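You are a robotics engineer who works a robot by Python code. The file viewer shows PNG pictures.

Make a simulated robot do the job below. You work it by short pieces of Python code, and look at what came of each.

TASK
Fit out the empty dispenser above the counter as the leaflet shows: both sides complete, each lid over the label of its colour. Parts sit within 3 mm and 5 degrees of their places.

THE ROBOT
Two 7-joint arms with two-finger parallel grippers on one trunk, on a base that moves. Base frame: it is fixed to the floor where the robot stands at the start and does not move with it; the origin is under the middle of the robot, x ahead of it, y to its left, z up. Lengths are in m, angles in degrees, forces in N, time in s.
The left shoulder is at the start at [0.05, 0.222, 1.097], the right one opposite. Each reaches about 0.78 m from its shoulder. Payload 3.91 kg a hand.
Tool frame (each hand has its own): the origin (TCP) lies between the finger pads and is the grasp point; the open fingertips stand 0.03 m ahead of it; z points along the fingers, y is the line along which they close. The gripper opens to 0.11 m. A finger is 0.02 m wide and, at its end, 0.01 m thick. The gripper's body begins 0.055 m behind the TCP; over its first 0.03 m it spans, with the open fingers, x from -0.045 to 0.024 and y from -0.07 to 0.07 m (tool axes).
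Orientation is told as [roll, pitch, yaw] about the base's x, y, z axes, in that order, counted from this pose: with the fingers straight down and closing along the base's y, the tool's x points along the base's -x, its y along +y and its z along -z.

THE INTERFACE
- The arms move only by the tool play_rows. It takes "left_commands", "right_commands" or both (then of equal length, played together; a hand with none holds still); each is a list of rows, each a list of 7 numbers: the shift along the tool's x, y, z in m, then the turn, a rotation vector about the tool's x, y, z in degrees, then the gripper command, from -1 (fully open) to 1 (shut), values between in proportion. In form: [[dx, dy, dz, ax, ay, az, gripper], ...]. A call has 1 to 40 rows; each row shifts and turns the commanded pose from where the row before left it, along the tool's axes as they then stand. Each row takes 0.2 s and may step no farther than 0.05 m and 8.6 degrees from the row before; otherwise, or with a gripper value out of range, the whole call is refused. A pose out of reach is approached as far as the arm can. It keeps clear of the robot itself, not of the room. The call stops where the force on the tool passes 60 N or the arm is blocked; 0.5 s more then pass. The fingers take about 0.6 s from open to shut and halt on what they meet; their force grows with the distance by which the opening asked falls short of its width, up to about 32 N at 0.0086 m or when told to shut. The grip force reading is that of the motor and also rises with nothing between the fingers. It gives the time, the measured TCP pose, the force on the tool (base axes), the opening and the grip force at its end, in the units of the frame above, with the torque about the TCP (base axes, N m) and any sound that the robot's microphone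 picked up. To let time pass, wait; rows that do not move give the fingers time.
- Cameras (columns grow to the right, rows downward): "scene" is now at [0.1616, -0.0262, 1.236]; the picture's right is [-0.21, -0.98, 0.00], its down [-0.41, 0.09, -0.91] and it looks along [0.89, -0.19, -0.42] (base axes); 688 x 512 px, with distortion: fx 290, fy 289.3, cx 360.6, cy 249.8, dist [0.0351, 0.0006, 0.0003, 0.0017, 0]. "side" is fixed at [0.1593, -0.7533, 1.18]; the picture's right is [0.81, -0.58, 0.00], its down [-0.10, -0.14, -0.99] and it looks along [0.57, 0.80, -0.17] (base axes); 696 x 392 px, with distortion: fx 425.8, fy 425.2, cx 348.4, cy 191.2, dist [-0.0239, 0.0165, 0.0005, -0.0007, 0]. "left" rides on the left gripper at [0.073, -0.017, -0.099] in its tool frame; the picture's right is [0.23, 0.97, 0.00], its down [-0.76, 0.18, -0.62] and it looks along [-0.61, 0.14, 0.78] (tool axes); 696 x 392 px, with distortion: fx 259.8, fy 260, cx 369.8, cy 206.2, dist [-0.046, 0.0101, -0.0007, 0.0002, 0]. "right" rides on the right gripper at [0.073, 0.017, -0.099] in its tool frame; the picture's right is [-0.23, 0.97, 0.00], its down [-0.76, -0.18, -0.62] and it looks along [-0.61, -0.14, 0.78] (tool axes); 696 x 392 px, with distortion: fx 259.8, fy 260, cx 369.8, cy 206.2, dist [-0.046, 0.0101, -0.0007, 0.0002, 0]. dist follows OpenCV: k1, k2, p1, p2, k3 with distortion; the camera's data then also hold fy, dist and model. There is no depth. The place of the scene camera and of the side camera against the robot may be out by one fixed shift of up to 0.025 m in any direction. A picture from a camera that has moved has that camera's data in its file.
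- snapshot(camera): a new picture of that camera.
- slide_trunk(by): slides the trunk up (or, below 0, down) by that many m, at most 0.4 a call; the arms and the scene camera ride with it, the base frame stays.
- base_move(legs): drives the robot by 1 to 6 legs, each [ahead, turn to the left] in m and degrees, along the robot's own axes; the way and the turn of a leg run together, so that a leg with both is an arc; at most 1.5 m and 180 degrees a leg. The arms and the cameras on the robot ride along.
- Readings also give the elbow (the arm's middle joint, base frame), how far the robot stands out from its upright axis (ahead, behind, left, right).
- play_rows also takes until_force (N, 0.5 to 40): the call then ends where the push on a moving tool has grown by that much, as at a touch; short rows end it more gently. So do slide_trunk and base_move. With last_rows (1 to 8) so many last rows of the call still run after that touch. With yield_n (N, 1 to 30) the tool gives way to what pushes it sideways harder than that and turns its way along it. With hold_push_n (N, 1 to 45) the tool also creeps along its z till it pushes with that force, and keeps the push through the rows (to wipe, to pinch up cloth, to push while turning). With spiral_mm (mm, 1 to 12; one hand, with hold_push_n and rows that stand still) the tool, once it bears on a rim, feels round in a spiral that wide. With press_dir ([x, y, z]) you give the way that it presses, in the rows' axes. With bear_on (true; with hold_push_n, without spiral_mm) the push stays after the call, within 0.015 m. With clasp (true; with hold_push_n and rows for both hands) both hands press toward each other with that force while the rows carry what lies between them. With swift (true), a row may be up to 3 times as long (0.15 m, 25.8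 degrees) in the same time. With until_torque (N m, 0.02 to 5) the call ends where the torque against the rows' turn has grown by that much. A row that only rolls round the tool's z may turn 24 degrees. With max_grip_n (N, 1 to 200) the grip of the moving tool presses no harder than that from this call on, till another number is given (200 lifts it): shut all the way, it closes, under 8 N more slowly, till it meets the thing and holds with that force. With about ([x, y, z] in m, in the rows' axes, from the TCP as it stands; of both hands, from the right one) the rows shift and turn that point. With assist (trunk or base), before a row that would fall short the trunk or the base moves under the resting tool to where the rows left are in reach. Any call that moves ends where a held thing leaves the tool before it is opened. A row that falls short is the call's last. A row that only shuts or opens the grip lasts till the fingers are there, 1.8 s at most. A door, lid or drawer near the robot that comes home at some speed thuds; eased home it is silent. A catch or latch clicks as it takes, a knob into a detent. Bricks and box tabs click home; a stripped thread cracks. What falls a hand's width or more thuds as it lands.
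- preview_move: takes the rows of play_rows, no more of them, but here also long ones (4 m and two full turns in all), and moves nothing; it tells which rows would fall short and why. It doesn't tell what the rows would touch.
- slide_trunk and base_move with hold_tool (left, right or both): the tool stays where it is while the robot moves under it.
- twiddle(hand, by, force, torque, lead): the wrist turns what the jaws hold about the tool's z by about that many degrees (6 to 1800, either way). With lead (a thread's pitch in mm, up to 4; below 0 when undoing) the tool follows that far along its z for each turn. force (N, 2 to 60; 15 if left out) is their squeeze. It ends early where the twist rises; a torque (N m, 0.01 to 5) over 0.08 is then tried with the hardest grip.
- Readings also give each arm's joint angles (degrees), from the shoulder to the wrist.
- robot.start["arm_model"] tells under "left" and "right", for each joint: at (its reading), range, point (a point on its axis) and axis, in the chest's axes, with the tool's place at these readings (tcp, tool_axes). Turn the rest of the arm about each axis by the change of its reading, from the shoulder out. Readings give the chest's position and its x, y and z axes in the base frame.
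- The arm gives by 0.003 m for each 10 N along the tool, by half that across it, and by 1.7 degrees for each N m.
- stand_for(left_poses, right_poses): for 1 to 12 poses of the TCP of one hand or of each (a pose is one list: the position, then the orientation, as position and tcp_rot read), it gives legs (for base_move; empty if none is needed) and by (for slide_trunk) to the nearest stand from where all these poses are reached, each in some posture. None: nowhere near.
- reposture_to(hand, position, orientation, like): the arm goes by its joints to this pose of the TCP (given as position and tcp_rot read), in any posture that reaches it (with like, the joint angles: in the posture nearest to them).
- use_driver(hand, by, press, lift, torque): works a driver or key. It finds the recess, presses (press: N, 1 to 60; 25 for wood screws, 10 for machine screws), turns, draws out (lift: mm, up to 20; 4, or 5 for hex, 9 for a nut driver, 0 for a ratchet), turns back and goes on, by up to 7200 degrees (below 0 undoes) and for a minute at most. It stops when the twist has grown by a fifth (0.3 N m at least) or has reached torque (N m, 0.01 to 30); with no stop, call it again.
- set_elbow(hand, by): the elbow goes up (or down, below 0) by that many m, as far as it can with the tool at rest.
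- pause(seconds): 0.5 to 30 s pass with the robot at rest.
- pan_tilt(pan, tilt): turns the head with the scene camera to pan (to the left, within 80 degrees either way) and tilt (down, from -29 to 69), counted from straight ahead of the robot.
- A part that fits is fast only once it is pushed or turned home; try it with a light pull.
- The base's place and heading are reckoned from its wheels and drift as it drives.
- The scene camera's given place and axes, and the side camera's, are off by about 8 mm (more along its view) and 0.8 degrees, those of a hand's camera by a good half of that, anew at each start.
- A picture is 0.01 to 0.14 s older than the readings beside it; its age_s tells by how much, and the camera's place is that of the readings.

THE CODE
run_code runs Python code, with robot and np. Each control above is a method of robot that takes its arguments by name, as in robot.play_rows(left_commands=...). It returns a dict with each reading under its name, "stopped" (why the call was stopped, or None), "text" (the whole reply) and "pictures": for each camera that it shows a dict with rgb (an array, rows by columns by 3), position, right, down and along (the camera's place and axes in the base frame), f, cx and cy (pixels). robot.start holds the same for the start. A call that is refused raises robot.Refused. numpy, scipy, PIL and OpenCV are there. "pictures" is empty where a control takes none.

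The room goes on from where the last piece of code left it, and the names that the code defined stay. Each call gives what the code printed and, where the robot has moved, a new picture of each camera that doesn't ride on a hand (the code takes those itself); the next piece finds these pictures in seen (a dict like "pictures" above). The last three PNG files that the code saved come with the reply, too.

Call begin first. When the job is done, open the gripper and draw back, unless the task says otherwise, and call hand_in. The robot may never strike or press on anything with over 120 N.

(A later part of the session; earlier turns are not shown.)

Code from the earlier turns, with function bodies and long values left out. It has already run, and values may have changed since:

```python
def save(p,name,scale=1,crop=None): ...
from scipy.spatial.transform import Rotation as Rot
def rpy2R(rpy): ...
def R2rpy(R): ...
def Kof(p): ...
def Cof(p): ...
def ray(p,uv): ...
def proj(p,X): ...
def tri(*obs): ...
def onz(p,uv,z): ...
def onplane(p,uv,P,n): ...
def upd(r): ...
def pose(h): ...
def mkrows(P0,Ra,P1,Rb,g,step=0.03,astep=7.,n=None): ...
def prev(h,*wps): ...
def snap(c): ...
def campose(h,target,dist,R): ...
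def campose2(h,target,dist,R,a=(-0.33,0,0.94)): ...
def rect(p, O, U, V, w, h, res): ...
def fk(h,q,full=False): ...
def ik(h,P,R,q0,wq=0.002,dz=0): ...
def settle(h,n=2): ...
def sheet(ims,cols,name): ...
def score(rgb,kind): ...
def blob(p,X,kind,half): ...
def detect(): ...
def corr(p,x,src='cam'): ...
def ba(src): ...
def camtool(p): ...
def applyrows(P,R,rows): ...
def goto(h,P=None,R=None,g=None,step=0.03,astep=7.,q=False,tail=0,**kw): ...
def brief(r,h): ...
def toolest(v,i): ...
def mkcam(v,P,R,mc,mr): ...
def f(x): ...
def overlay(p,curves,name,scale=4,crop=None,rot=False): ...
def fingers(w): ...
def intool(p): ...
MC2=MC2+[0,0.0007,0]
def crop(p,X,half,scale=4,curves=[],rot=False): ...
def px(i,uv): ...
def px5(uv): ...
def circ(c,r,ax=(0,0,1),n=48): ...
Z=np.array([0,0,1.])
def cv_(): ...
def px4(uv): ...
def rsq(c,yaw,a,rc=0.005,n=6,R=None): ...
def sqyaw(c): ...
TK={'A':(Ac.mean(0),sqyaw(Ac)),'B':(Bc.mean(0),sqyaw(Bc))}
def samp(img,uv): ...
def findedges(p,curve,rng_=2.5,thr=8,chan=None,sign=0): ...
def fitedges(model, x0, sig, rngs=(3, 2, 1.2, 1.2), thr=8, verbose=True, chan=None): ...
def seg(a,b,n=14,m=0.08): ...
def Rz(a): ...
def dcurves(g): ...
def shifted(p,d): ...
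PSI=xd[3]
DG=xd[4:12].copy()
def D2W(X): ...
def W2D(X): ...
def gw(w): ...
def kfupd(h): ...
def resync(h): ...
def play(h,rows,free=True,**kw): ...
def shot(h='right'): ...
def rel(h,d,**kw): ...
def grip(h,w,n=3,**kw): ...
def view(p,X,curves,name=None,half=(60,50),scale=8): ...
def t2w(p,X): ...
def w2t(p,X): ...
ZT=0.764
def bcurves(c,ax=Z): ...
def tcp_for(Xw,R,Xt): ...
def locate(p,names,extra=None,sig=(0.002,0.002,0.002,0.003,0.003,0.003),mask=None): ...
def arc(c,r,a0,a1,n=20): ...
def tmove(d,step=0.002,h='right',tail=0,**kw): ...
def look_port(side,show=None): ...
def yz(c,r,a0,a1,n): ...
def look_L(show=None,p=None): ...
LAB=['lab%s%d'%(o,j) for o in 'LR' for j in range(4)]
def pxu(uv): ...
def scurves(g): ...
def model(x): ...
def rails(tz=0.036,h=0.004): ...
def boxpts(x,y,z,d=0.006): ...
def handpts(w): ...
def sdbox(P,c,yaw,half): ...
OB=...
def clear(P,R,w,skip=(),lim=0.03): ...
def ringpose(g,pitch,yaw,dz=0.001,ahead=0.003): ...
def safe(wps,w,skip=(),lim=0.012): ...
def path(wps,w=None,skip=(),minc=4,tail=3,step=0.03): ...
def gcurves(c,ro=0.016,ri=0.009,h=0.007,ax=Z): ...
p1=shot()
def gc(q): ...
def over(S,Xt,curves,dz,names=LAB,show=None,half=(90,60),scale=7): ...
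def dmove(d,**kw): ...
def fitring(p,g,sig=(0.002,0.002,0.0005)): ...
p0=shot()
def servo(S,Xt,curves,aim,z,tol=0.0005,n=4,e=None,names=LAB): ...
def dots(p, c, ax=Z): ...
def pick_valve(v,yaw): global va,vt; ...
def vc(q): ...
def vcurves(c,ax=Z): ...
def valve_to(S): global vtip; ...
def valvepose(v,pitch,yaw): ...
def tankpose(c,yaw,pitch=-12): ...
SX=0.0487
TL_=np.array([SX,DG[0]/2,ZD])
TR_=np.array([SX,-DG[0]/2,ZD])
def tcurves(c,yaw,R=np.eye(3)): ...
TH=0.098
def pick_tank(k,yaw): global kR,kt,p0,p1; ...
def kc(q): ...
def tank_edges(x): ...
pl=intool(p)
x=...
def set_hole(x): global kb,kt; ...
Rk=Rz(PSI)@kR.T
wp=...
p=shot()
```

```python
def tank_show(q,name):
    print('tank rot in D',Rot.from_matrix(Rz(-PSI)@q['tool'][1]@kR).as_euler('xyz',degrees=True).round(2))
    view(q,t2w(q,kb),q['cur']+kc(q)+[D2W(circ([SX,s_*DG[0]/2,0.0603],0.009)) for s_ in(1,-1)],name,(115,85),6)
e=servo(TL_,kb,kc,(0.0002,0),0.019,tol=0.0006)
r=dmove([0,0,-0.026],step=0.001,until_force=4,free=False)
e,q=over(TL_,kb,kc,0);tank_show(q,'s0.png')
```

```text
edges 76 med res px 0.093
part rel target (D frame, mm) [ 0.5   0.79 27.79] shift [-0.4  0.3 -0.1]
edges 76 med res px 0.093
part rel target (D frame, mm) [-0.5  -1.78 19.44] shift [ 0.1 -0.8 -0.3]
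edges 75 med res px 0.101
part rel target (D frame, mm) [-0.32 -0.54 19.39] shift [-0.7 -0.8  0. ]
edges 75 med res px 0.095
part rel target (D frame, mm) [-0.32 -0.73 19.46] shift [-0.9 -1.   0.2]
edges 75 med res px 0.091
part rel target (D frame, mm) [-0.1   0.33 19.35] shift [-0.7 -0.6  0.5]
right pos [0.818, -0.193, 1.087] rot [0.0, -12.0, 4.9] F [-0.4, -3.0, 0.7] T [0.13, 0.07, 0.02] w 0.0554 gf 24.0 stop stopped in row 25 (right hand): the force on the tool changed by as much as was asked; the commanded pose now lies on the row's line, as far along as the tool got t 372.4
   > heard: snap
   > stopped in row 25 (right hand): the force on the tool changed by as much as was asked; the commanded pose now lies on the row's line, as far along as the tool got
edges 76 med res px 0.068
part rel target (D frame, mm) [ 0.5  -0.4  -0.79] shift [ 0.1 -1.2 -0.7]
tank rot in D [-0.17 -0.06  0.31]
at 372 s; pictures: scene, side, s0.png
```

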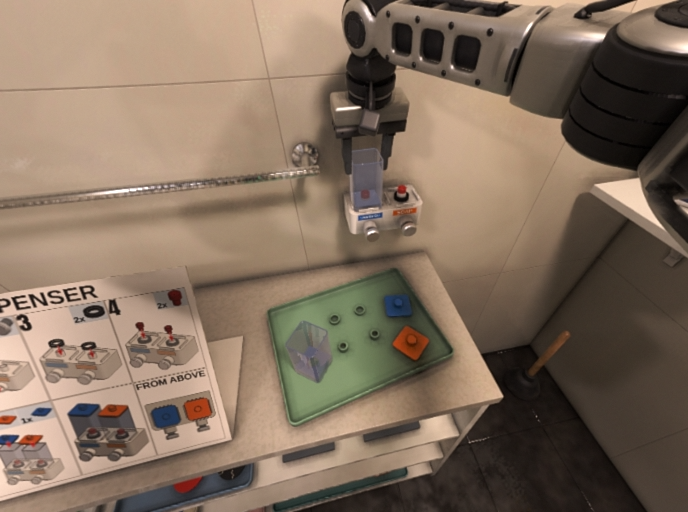

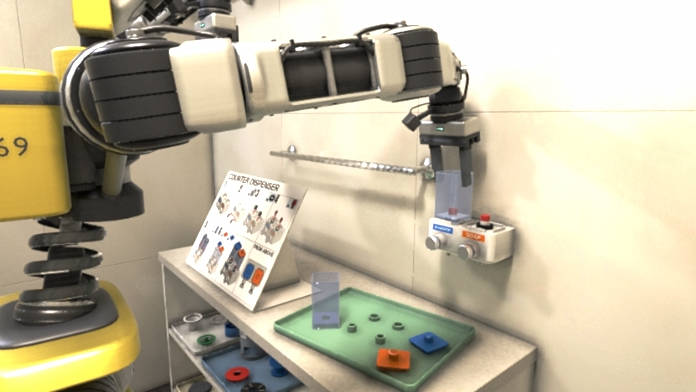

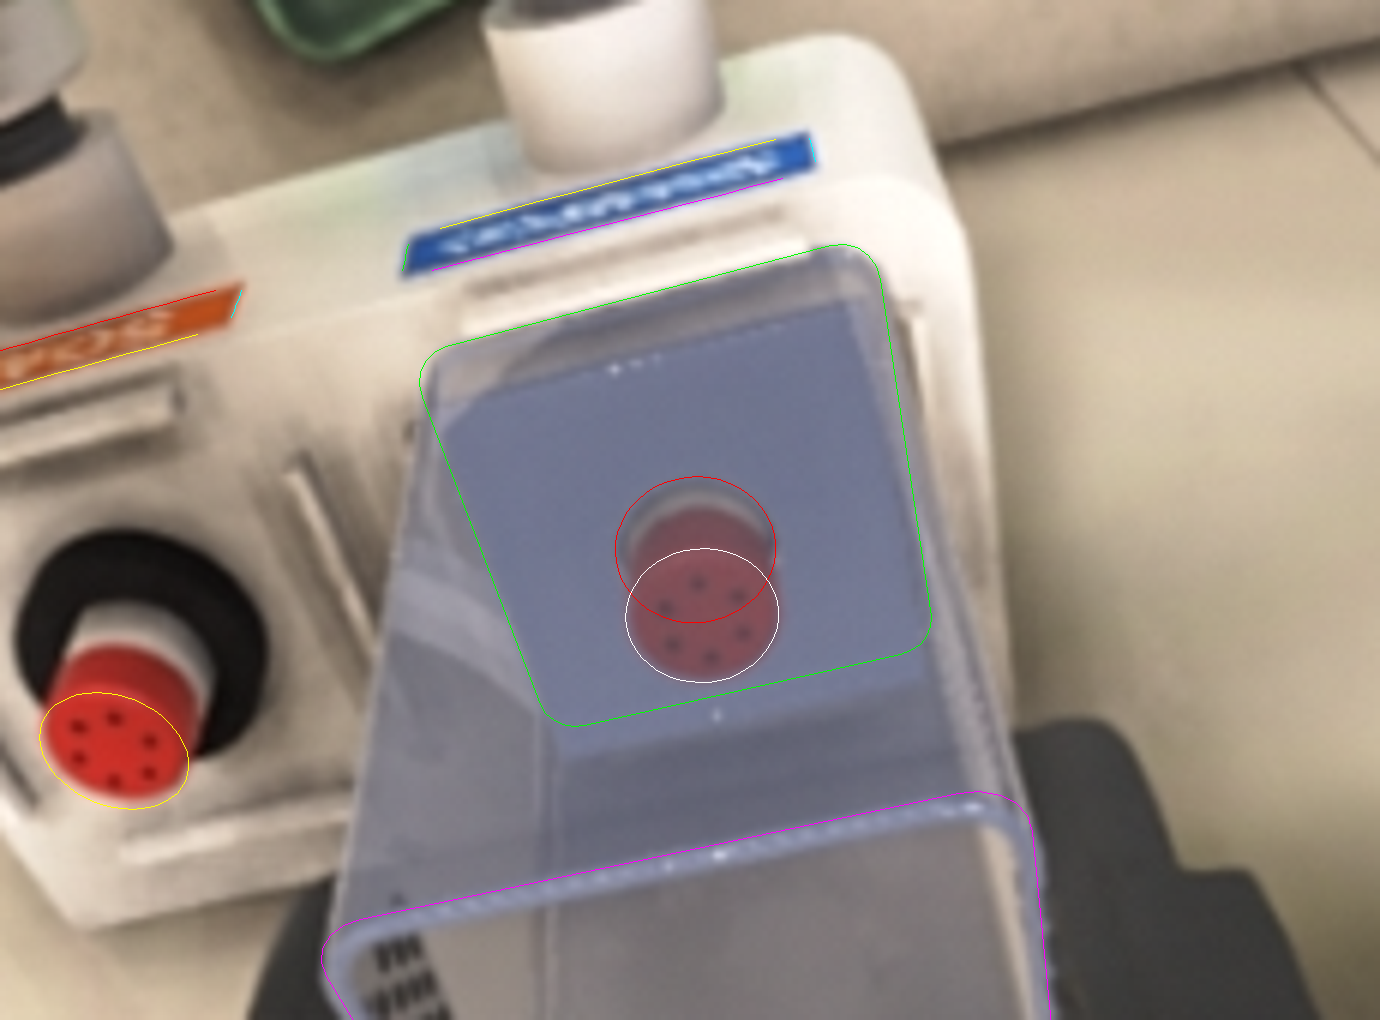

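```python
r=dmove([0,-0.0004,-0.010],step=0.001,until_force=9,free=False)
e,q=over(TL_,kb,kc,0)
r=dmove([0,0,0.004],step=0.001,tail=3,free=False)
e,q=over(TL_,kb,kc,0)
dmove([0,0,-0.002],q=True,free=False)
grip('right',0.068,4,max_grip_n=200)
dmove([0,0,0.04],step=0.008,tail=2,free=False);resync('right')
OB['tankL']=(D2W(TL_+0.049*Z),PSI,[0.028,0.028,0.05])
Pt,Rt=tankpose(TK['A'][0],58.2)
r=path([([0.72,-0.2,1.13],Rk),([0.62,-0.1,1.0],Rt),(Pt+0.035*Z,Rt)],0.078);print(r['right_joint angles'])
p=shot();view(p,TK['A'][0]-0.03*Z,tcurves(TK['A'][0]-0.001*Z,58.2),'s0.png',(100,100),6)
```

```text
right pos [0.818, -0.1931, 1.087] rot [0.0, -12.0, 4.9] F [-1.7, -2.4, -0.3] T [0.04, -0.03, 0.02] w 0.0554 gf 23.5 stop stopped in row 8 (right hand): the force on the tool changed by as much as was asked; the commanded pose now lies on the row's line, as far along as the tool got t 374.6
   > stopped in row 8 (right hand): the force on the tool changed by as much as was asked; the commanded pose now lies on the row's line, as far along as the tool got
edges 76 med res px 0.065
part rel target (D frame, mm) [ 0.5  -0.4  -0.78] shift [ 0.1 -1.1 -0.7]
right pos [0.818, -0.1931, 1.087] rot [0.0, -12.0, 4.9] F [-2.2, -1.8, -6.2] T [0.07, -0.14, -0.01] w 0.0554 gf 24.6 stop None t 376.2
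edges 76 med res px 0.07
part rel target (D frame, mm) [ 0.49 -0.4  -0.77] shift [ 0.8 -0.5 -0.7]
right pos [0.8184, -0.1921, 1.0877] rot [0.0, -12.0, 4.9] F [-0.1, 0.1, 0.9] T [-0.02, 0.02, 0.02] w 0.0681 gf 0.1 stop None t 377.8
right pos [0.8199, -0.1923, 1.1278] rot [0.0, -12.0, 4.9] F [-0.3, 0.2, 0.3] T [-0.03, -0.02, 0.03] w 0.0681 gf 0.2 stop None t 379.5
clearance<lim: {}
right pos [0.5985, -0.0657, 0.9054] rot [0.2, -12.0, 58.0] F [0.1, 0.0, -0.1] T [-0.01, -0.03, 0.01] w 0.0785 gf 0.0 stop None t 384.5
[82.4, 16.6, -103.2, 98.0, 74.6, -65.3, 29.3]
at 385 s; pictures: scene, side, s0.png
```

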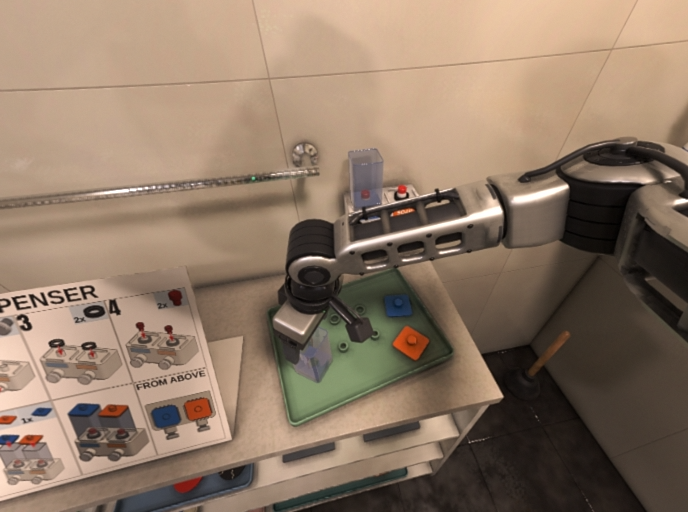

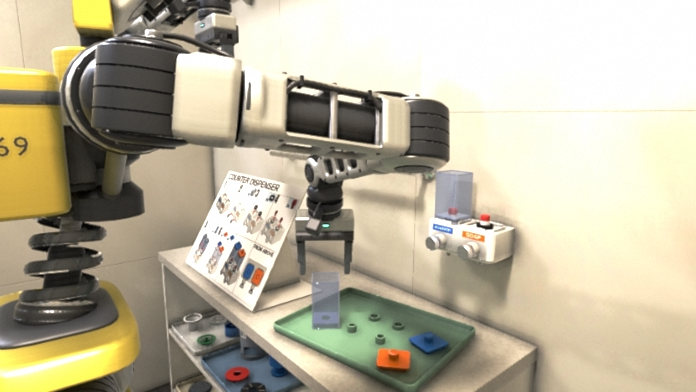

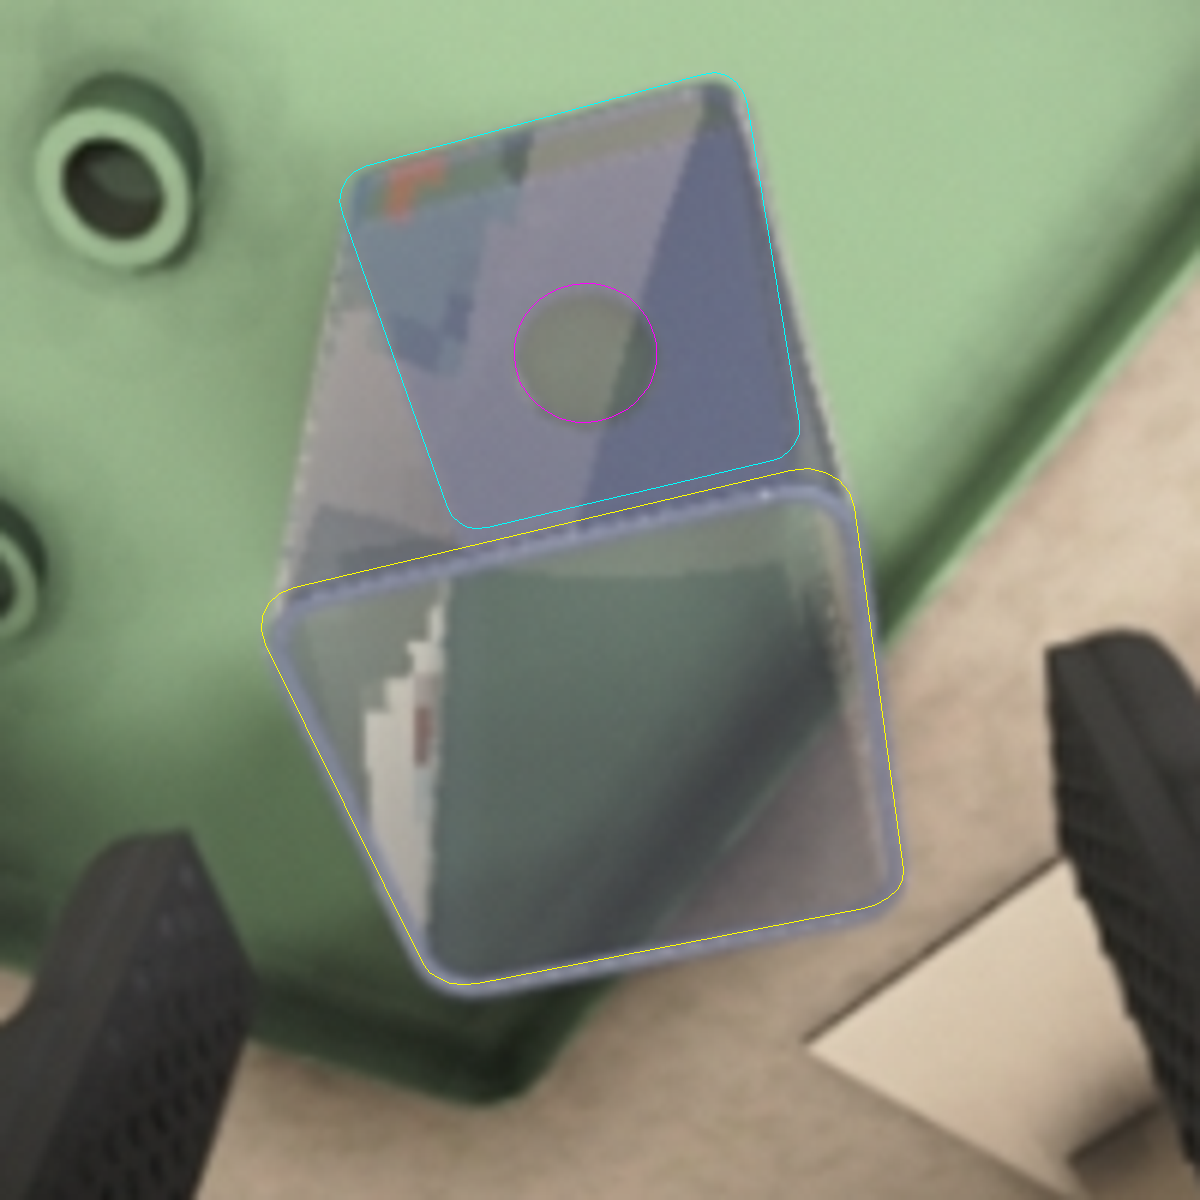

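```python
def tankpose(c,yaw,pitch=-12):
    R=rpy2R([0,pitch,yaw]);return tcp_for(np.array(c)-0.018*Z-0.003*Rz(yaw)[:,0],R,[0,0,0.03]),R
TK['A']=(TK['A'][0]+0.0008*Rz(58.2)[:,0],58.2)
pick_tank('A',58.2)
del OB['tankA']
rel('right',[0.0,0,0.06],step=0.02,q=True)
path([([0.64,-0.18,1.02],[0,-12,25]),([0.67,-0.28,1.1],Rk)])
p=shot();pl=intool(p)
x=fitedges(lambda x:[(pl,c) for c in tank_edges(x)],np.zeros(8),[0.001,0.0005,0.001,0.005,0.005,0.005,0.0003,0.0005],rngs=(1.5,1.2,1),thr=4);print(x*1000)
view(pl,kt+0.025*Z,tank_edges(x),'s1.png',(90,125),5)
```

```text
right pos [0.6003, -0.0645, 0.8725] rot [0.2, -12.0, 58.0] F [-0.2, 0.8, -0.3] T [0.03, 0.0, -0.02] w 0.0785 gf 0.0 stop None t 386.7
right pos [0.6004, -0.0645, 0.8726] rot [0.2, -12.0, 58.0] F [0.0, -0.6, -0.1] T [-0.01, 0.01, -0.01] w 0.0622 gf 0.1 stop None t 387.5
right pos [0.6003, -0.0645, 0.8725] rot [0.2, -12.0, 58.0] F [0.0, -0.3, -0.1] T [0.0, -0.05, -0.01] w 0.0551 gf 24.0 stop None t 389.5
[-0.0065 -0.0007  0.0131]
right pos [0.5996, -0.0648, 0.8932] rot [0.2, -11.9, 58.0] F [1.5, 1.0, -1.2] T [0.0, -0.02, 0.0] w 0.0551 gf 23.2 stop None t 391.2
clearance<lim: {}
right pos [0.6722, -0.2789, 1.1014] rot [0.3, -11.9, 4.3] F [0.2, 0.4, -0.3] T [-0.02, -0.02, 0.0] w 0.0551 gf 23.6 stop None t 395.5
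edges 74 med res px 0.203
[ 1.154   0.0208 -1.0358  4.7116 -4.8821  0.1874 -0.3375 -0.4692]
at 396 s; pictures: scene, side, s0.png, s1.png
```

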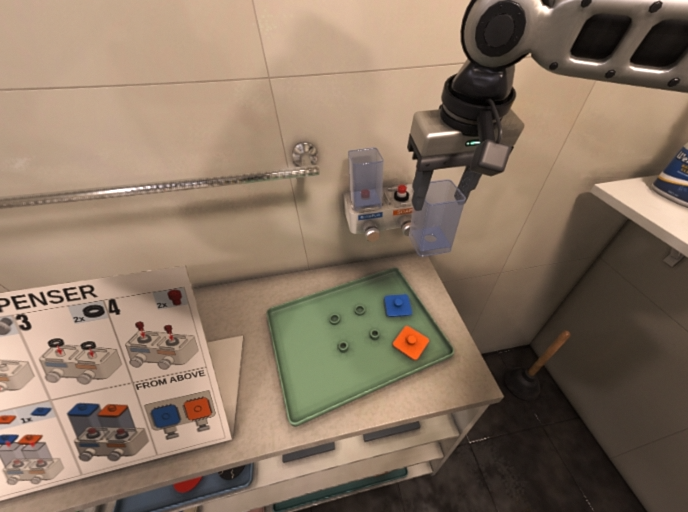

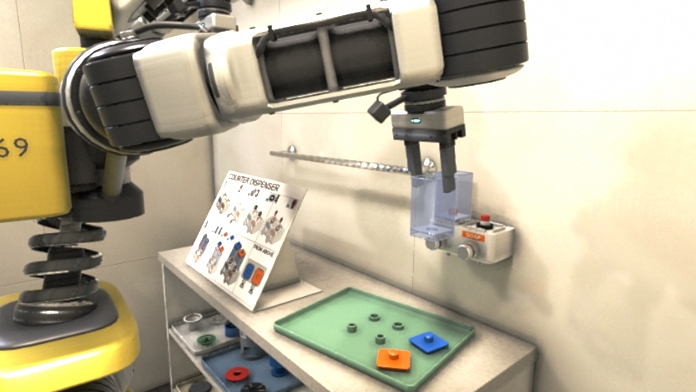

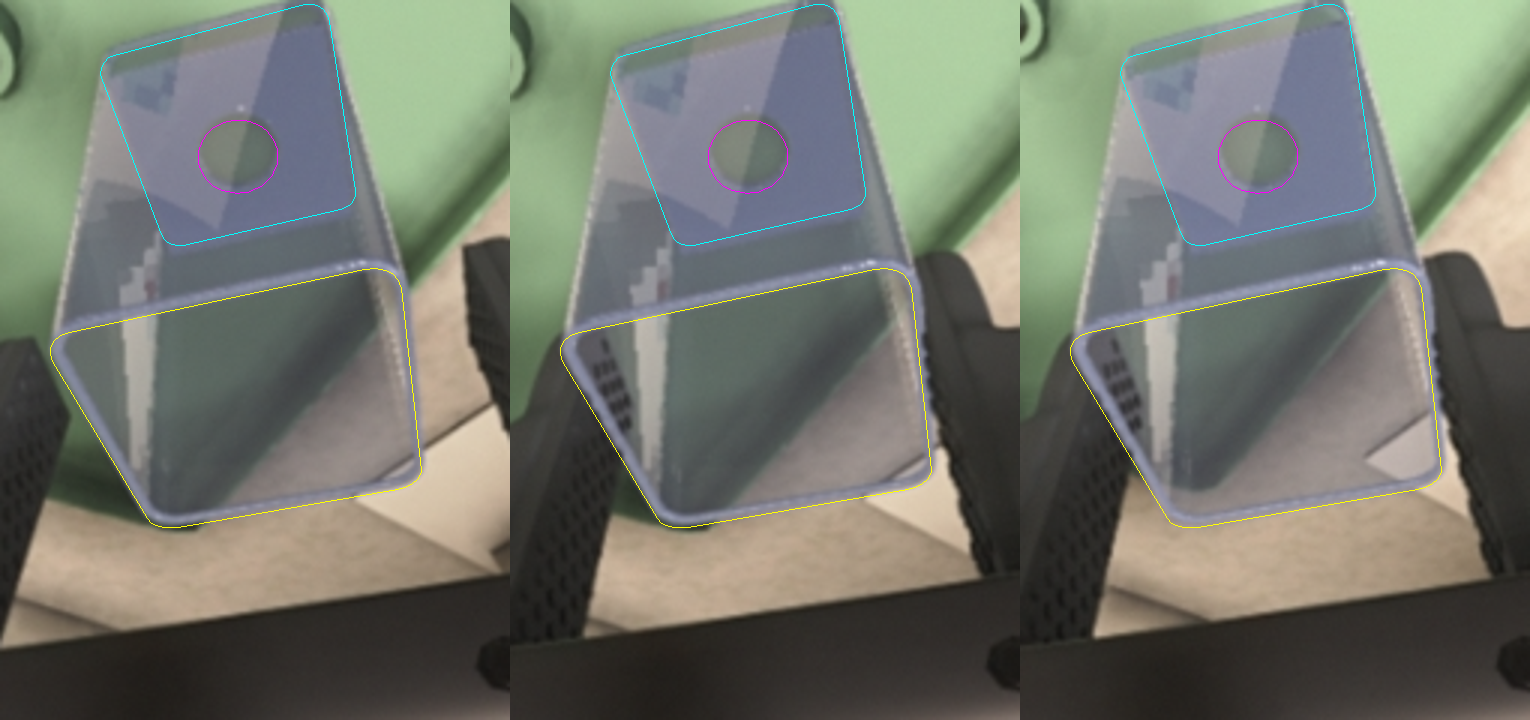

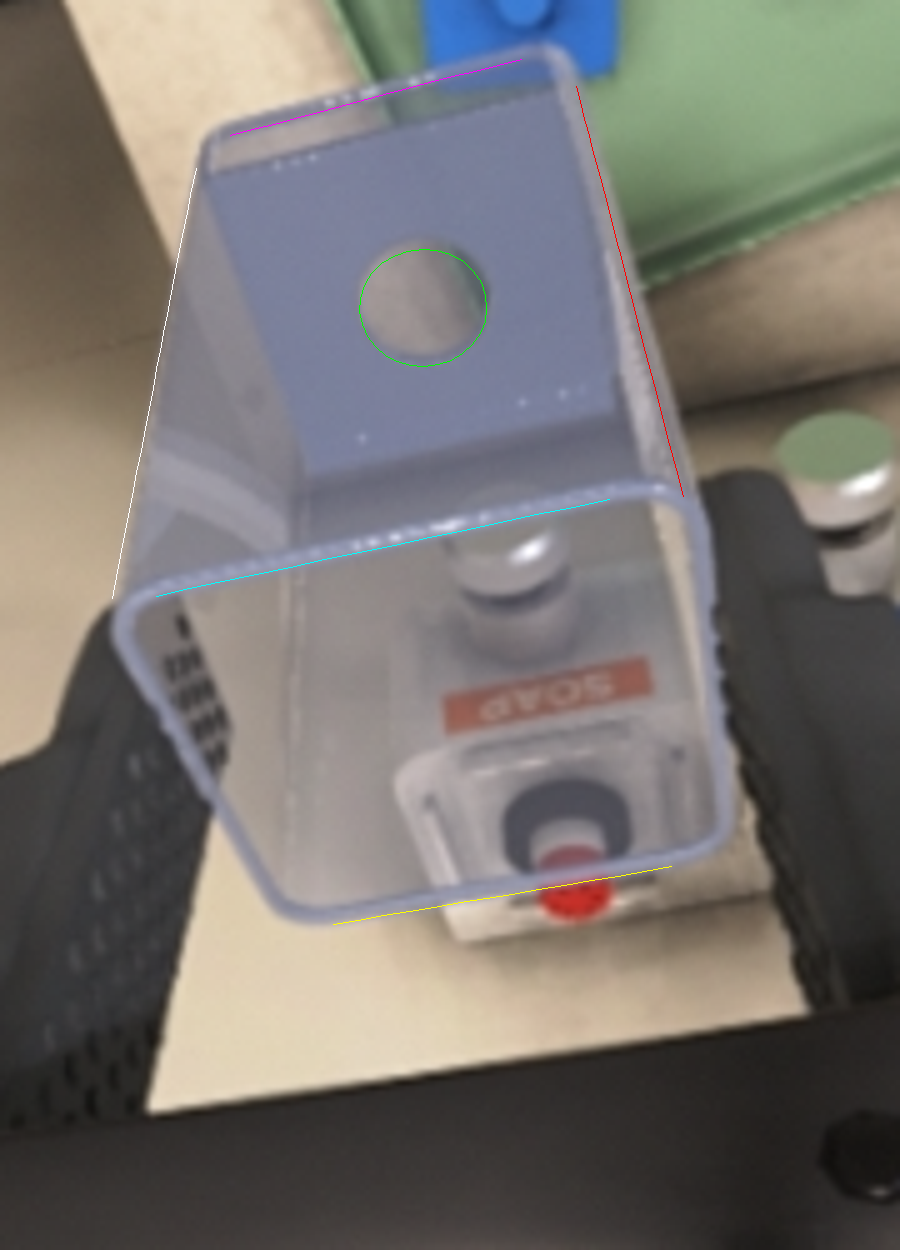

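```python
kt=kt-0.0014*kR[:,0]+0.0007*kR[:,1]
x=fitedges(lambda x:[(pl,c) for c in tank_edges(x)],np.zeros(8),[0.001,0.0005,0.0005,0.003,0.003,0.005,0.0003,0.0003],rngs=(1.2,1,1),thr=4);print(x*1000)
set_hole(x);print(kt,kb)
view(pl,kt+0.025*Z,tcurves(kt,0,kR),'s1.png',(90,125),5)
```

```text
edges 91 med res px 0.144
[  1.9348   0.8188  -2.6973  -3.1719 -12.4493   2.8493  -0.4708  -0.3677]
hole shift [ 0.1032  0.314  -0.0212]
[-0.005   0.0003  0.0128] [0.0153 0.0001 0.1086]
at 396 s; pictures: s1.png
```

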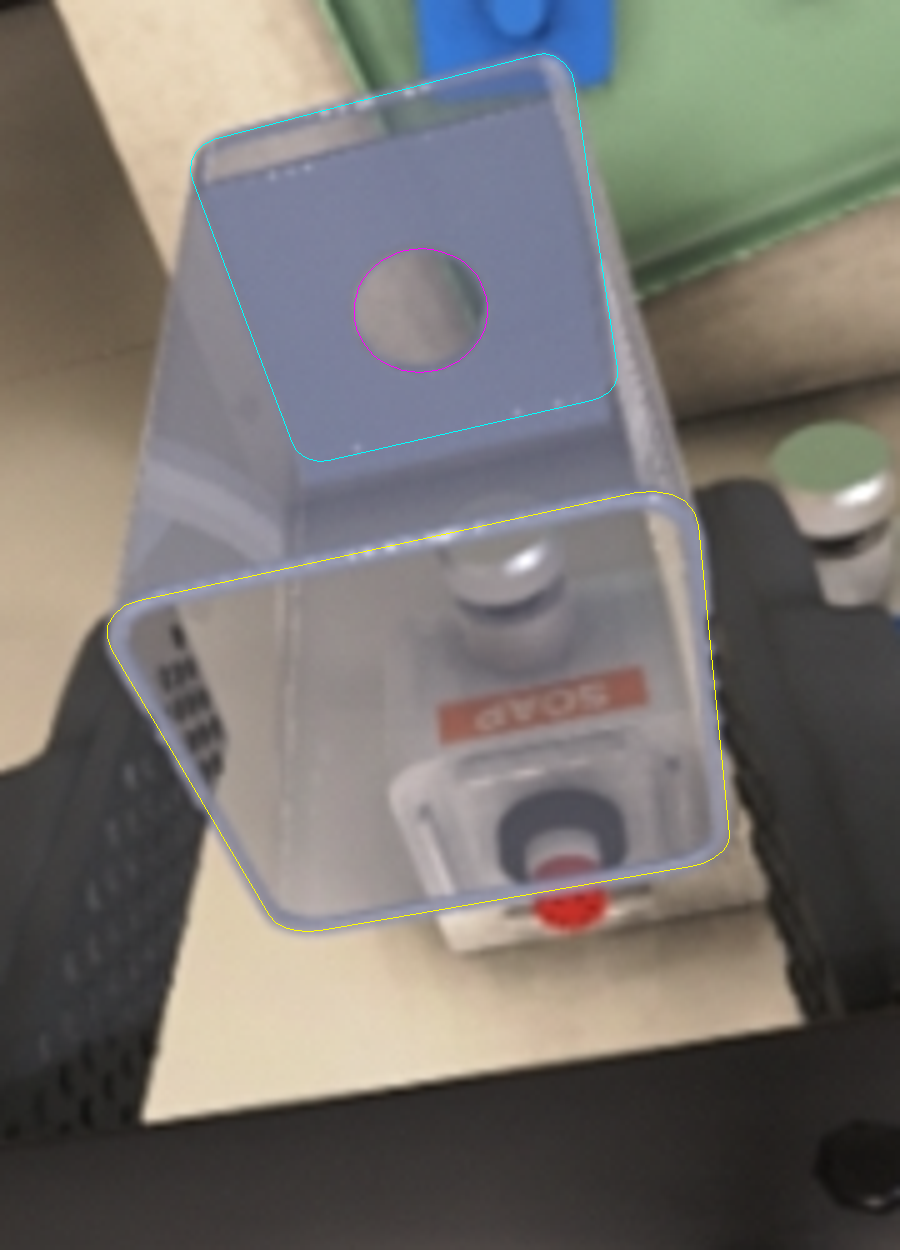

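```python
wp=[(tcp_for(D2W(TR_+[-0.12,-0.003,0.045]),Rk,kb),Rk),(tcp_for(D2W(TR_+[0,-0.003,0.04]),Rk,kb),Rk),(tcp_for(D2W(TR_+[0,0,0.028]),Rk,kb),Rk)]
prev('right',*wp)
path(wp,step=0.015)
p=shot()
overlay(p,[D2W(c) for k,c in dcurves(DG).items() if k in LAB]+kc(p)+[D2W(circ([SX,s_*DG[0]/2,0.0603],0.009)) for s_ in(1,-1)],'s0.png',5,(290,0,560,200))
```

```text
every row is in reach
clearance<lim: {}
right pos [0.8267, -0.2694, 1.1192] rot [0.2, -12.0, 4.5] F [-0.5, -0.2, -0.7] T [0.0, -0.05, -0.01] w 0.0551 gf 23.9 stop None t 399.8
at 400 s; pictures: scene, side, s0.png
```

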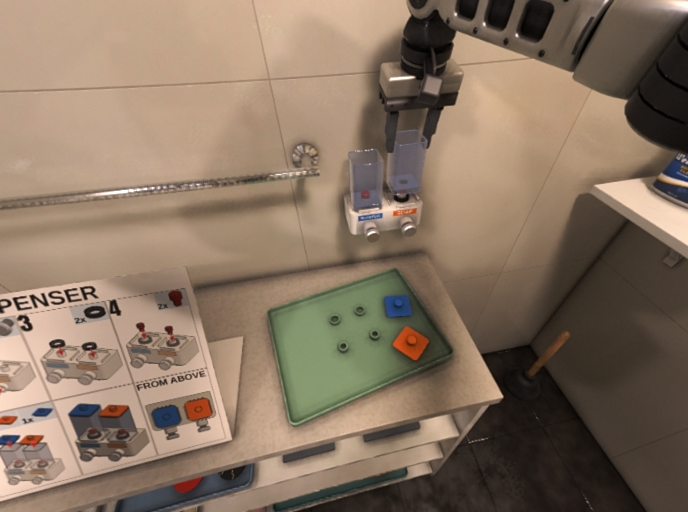

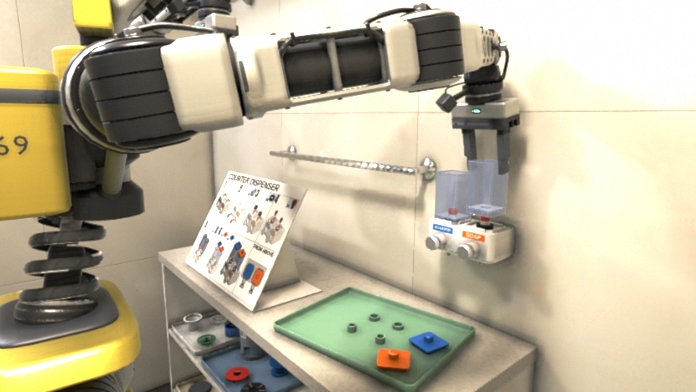

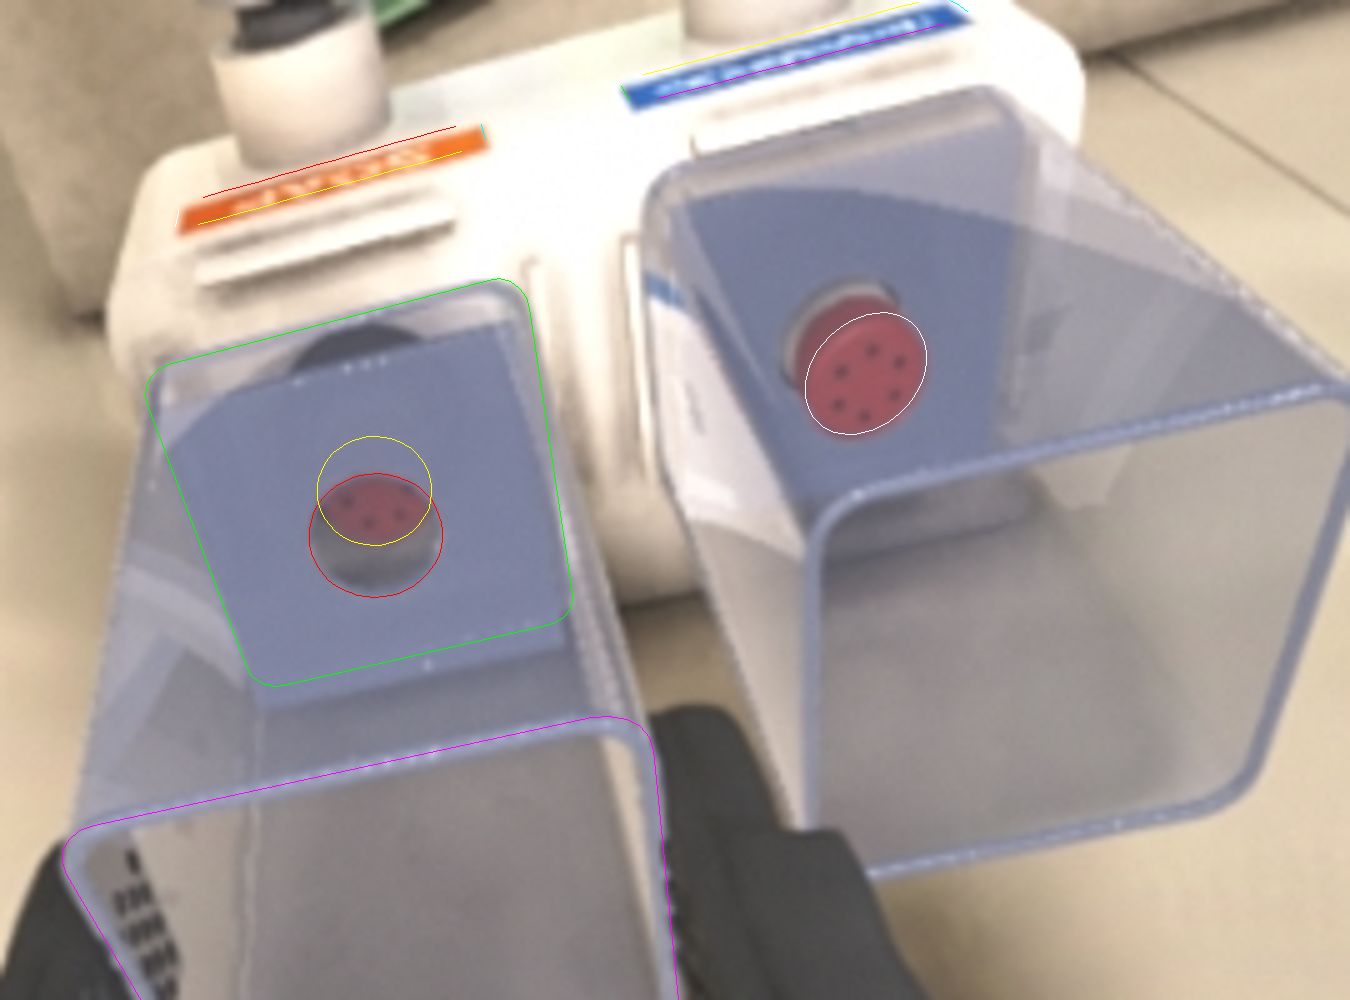

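```python
_fe=findedges
def findedges(p,curve,*a,**k):
    uv,n,ok=_fe(p,curve,*a,**k);u=proj(p,curve)
    return uv,n,ok&(u[:,1]>3)&(u[:,0]>3)&(u[:,0]<692)&(u[:,1]<388)
e=servo(TR_,kb,kc,(0.0004,0),0.019,tol=0.0006)
r=dmove([0,0,-0.026],step=0.001,until_force=4,free=False)
e,q=over(TR_,kb,kc,0);tank_show(q,'s0.png')
```

```text
edges 70 med res px 0.087
part rel target (D frame, mm) [-1.04 -0.36 28.3 ] shift [-0.8 -0.2 -0.3]
edges 73 med res px 0.074
part rel target (D frame, mm) [ 0.17  0.17 19.2 ] shift [-1.  -0.4  0. ]
right pos [0.8277, -0.269, 1.09] rot [0.2, -12.0, 4.5] F [1.0, -0.5, 0.0] T [-0.04, 0.01, -0.02] w 0.0551 gf 23.5 stop stopped in row 25 (right hand): the force on the tool changed by as much as was asked; the commanded pose now lies on the row's line, as far along as the tool got t 406.8
   > heard: snap
   > stopped in row 25 (right hand): the force on the tool changed by as much as was asked; the commanded pose now lies on the row's line, as far along as the tool got
edges 76 med res px 0.068
part rel target (D frame, mm) [ 0.54  0.05 -0.07] shift [-0.2 -0.2  0. ]
tank rot in D [0.04 0.04 0.07]
at 407 s; pictures: scene, side, s0.png
```

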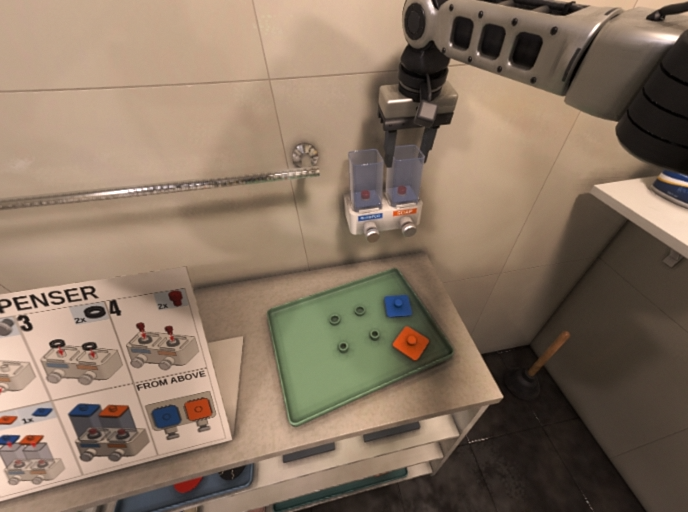

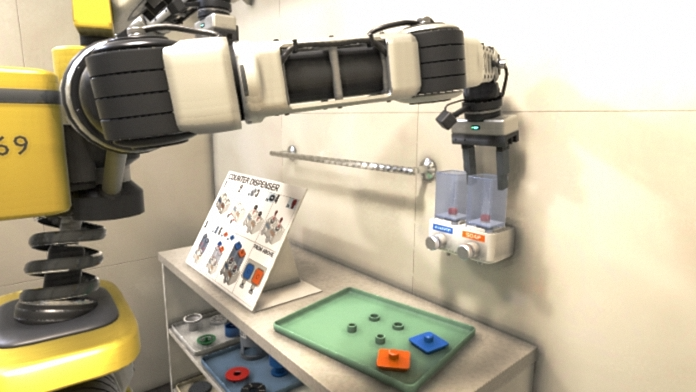

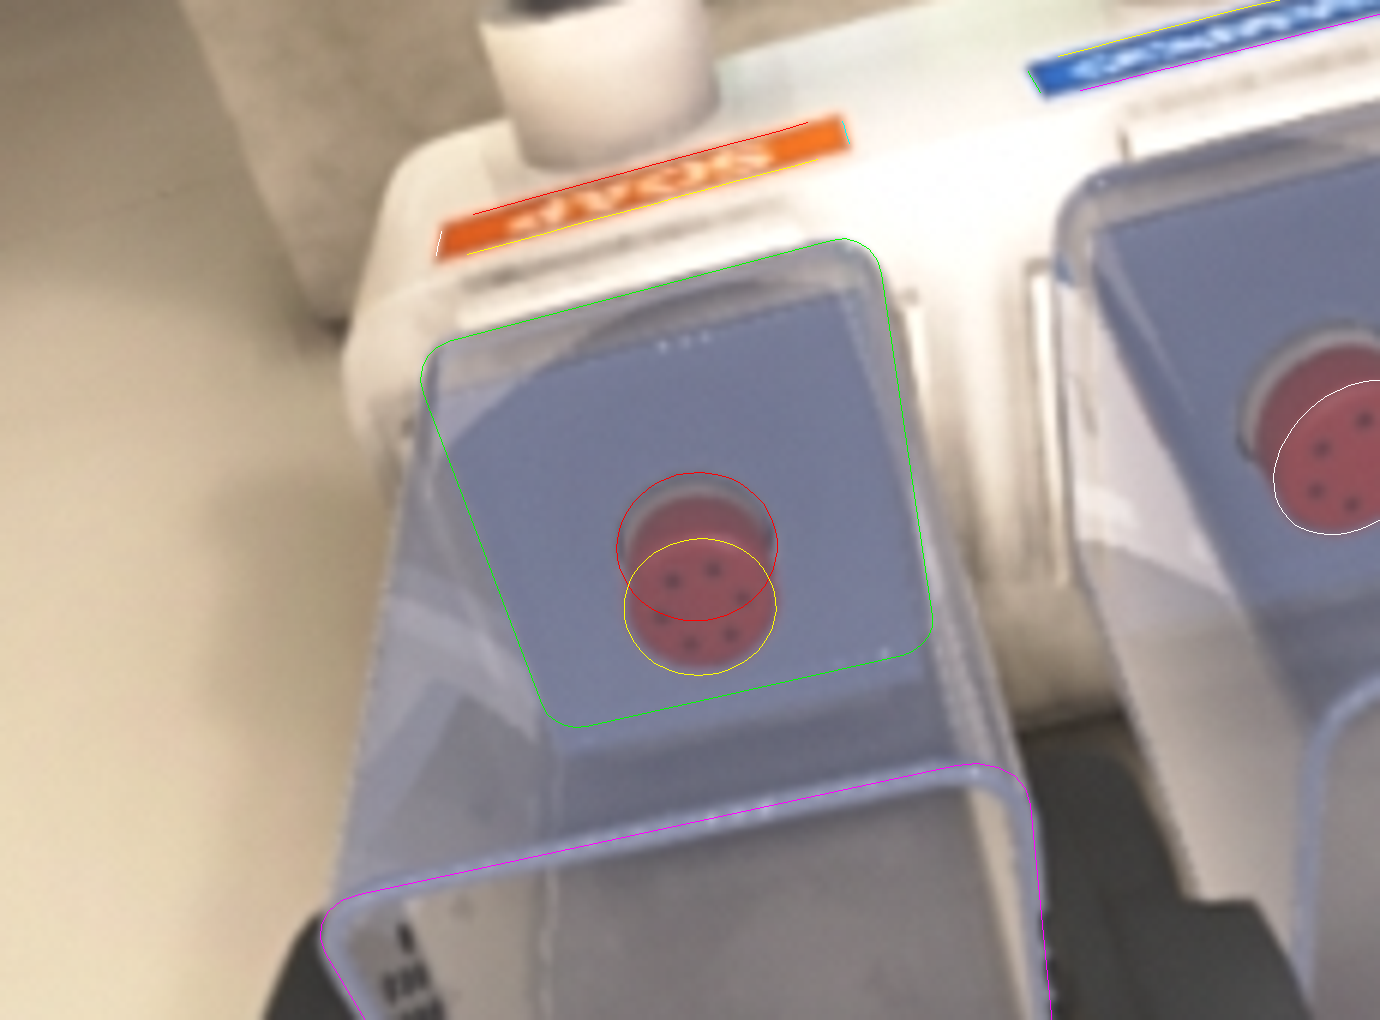

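```python
r=dmove([0,0,-0.010],step=0.001,until_force=9,free=False)
e,q=over(TR_,kb,kc,0)
r=dmove([0,0,0.003],step=0.001,tail=3,free=False)
e,q=over(TR_,kb,kc,0)
dmove([0,0,-0.002],q=True,free=False)
grip('right',0.063,4,max_grip_n=200)
dmove([0,0,0.036],step=0.006,tail=2,free=False);resync('right')
OB['tankR']=(D2W(TR_+0.049*Z),PSI,[0.028,0.028,0.05])
path([([0.79,-0.24,1.14],Rk)],tail=0)
path([([0.785,-0.236,1.135],Rk)],0.11);Y1=locate(shot(),LAB)
path([([0.75,-0.238,1.11],[0,-35,PSI])],0.11);Y2=locate(shot(),LAB)
def rim(c,a=0.028,e=0.021,yaw=0): 
    return [np.array(c)+seg(p_,q_,12,0)@Rz(yaw).T for p_,q_ in[([a,-e,0],[a,e,0]),([-a,-e,0],[-a,e,0]),([-e,a,0],[e,a,0]),([-e,-a,0],[e,-a,0])]]
for i,q in enumerate((Y1,Y2)):
    view(q,D2W([SX,0,0.11]),[D2W(rsq(T+TH*Z,0,0.056)) for T in(TL_,TR_)],'s%d.png'%i,(150,100),5)
```

```text
right pos [0.8277, -0.269, 1.09] rot [0.2, -12.0, 4.5] F [0.3, 0.7, -0.2] T [-0.01, 0.02, 0.03] w 0.0551 gf 23.3 stop stopped in row 8 (right hand): the force on the tool changed by as much as was asked; the commanded pose now lies on the row's line, as far along as the tool got t 408.9
   > stopped in row 8 (right hand): the force on the tool changed by as much as was asked; the commanded pose now lies on the row's line, as far along as the tool got
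edges 76 med res px 0.07
part rel target (D frame, mm) [ 0.56  0.05 -0.09] shift [-0.2 -0.2  0. ]
right pos [0.8277, -0.269, 1.09] rot [0.2, -12.0, 4.5] F [-2.6, 0.0, -4.7] T [0.03, -0.02, 0.03] w 0.0551 gf 23.8 stop None t 410.1
edges 76 med res px 0.082
part rel target (D frame, mm) [0.52 0.04 0.07] shift [-0.2 -0.2 -1.3]
right pos [0.8277, -0.269, 1.09] rot [0.2, -12.0, 4.5] F [1.7, 0.0, -0.1] T [-0.02, 0.0, 0.0] w 0.0632 gf 0.1 stop None t 412.6
right pos [0.8282, -0.268, 1.1272] rot [0.2, -12.0, 4.5] F [-0.5, -0.4, 0.2] T [-0.01, -0.02, 0.0] w 0.0632 gf 0.0 stop None t 414.5
clearance<lim: {}
right pos [0.7889, -0.2403, 1.1404] rot [0.1, -12.0, 4.5] F [0.3, 0.2, -0.2] T [0.0, -0.07, 0.02] w 0.0632 gf 0.0 stop None t 415.5
clearance<lim: {}
right pos [0.7862, -0.2373, 1.1362] rot [0.1, -12.0, 4.5] F [-0.8, 0.5, 0.5] T [-0.01, 0.0, 0.03] w 0.1101 gf 0.1 stop None t 416.3
edges 76 med res px 0.093
clearance<lim: {}
right pos [0.7494, -0.2387, 1.1082] rot [0.0, -35.4, 4.8] F [-0.2, -0.9, -0.1] T [0.01, 0.01, -0.01] w 0.1101 gf 0.1 stop None t 417.8
edges 76 med res px 0.052
at 418 s; pictures: scene, side, s0.png, s1.png
```

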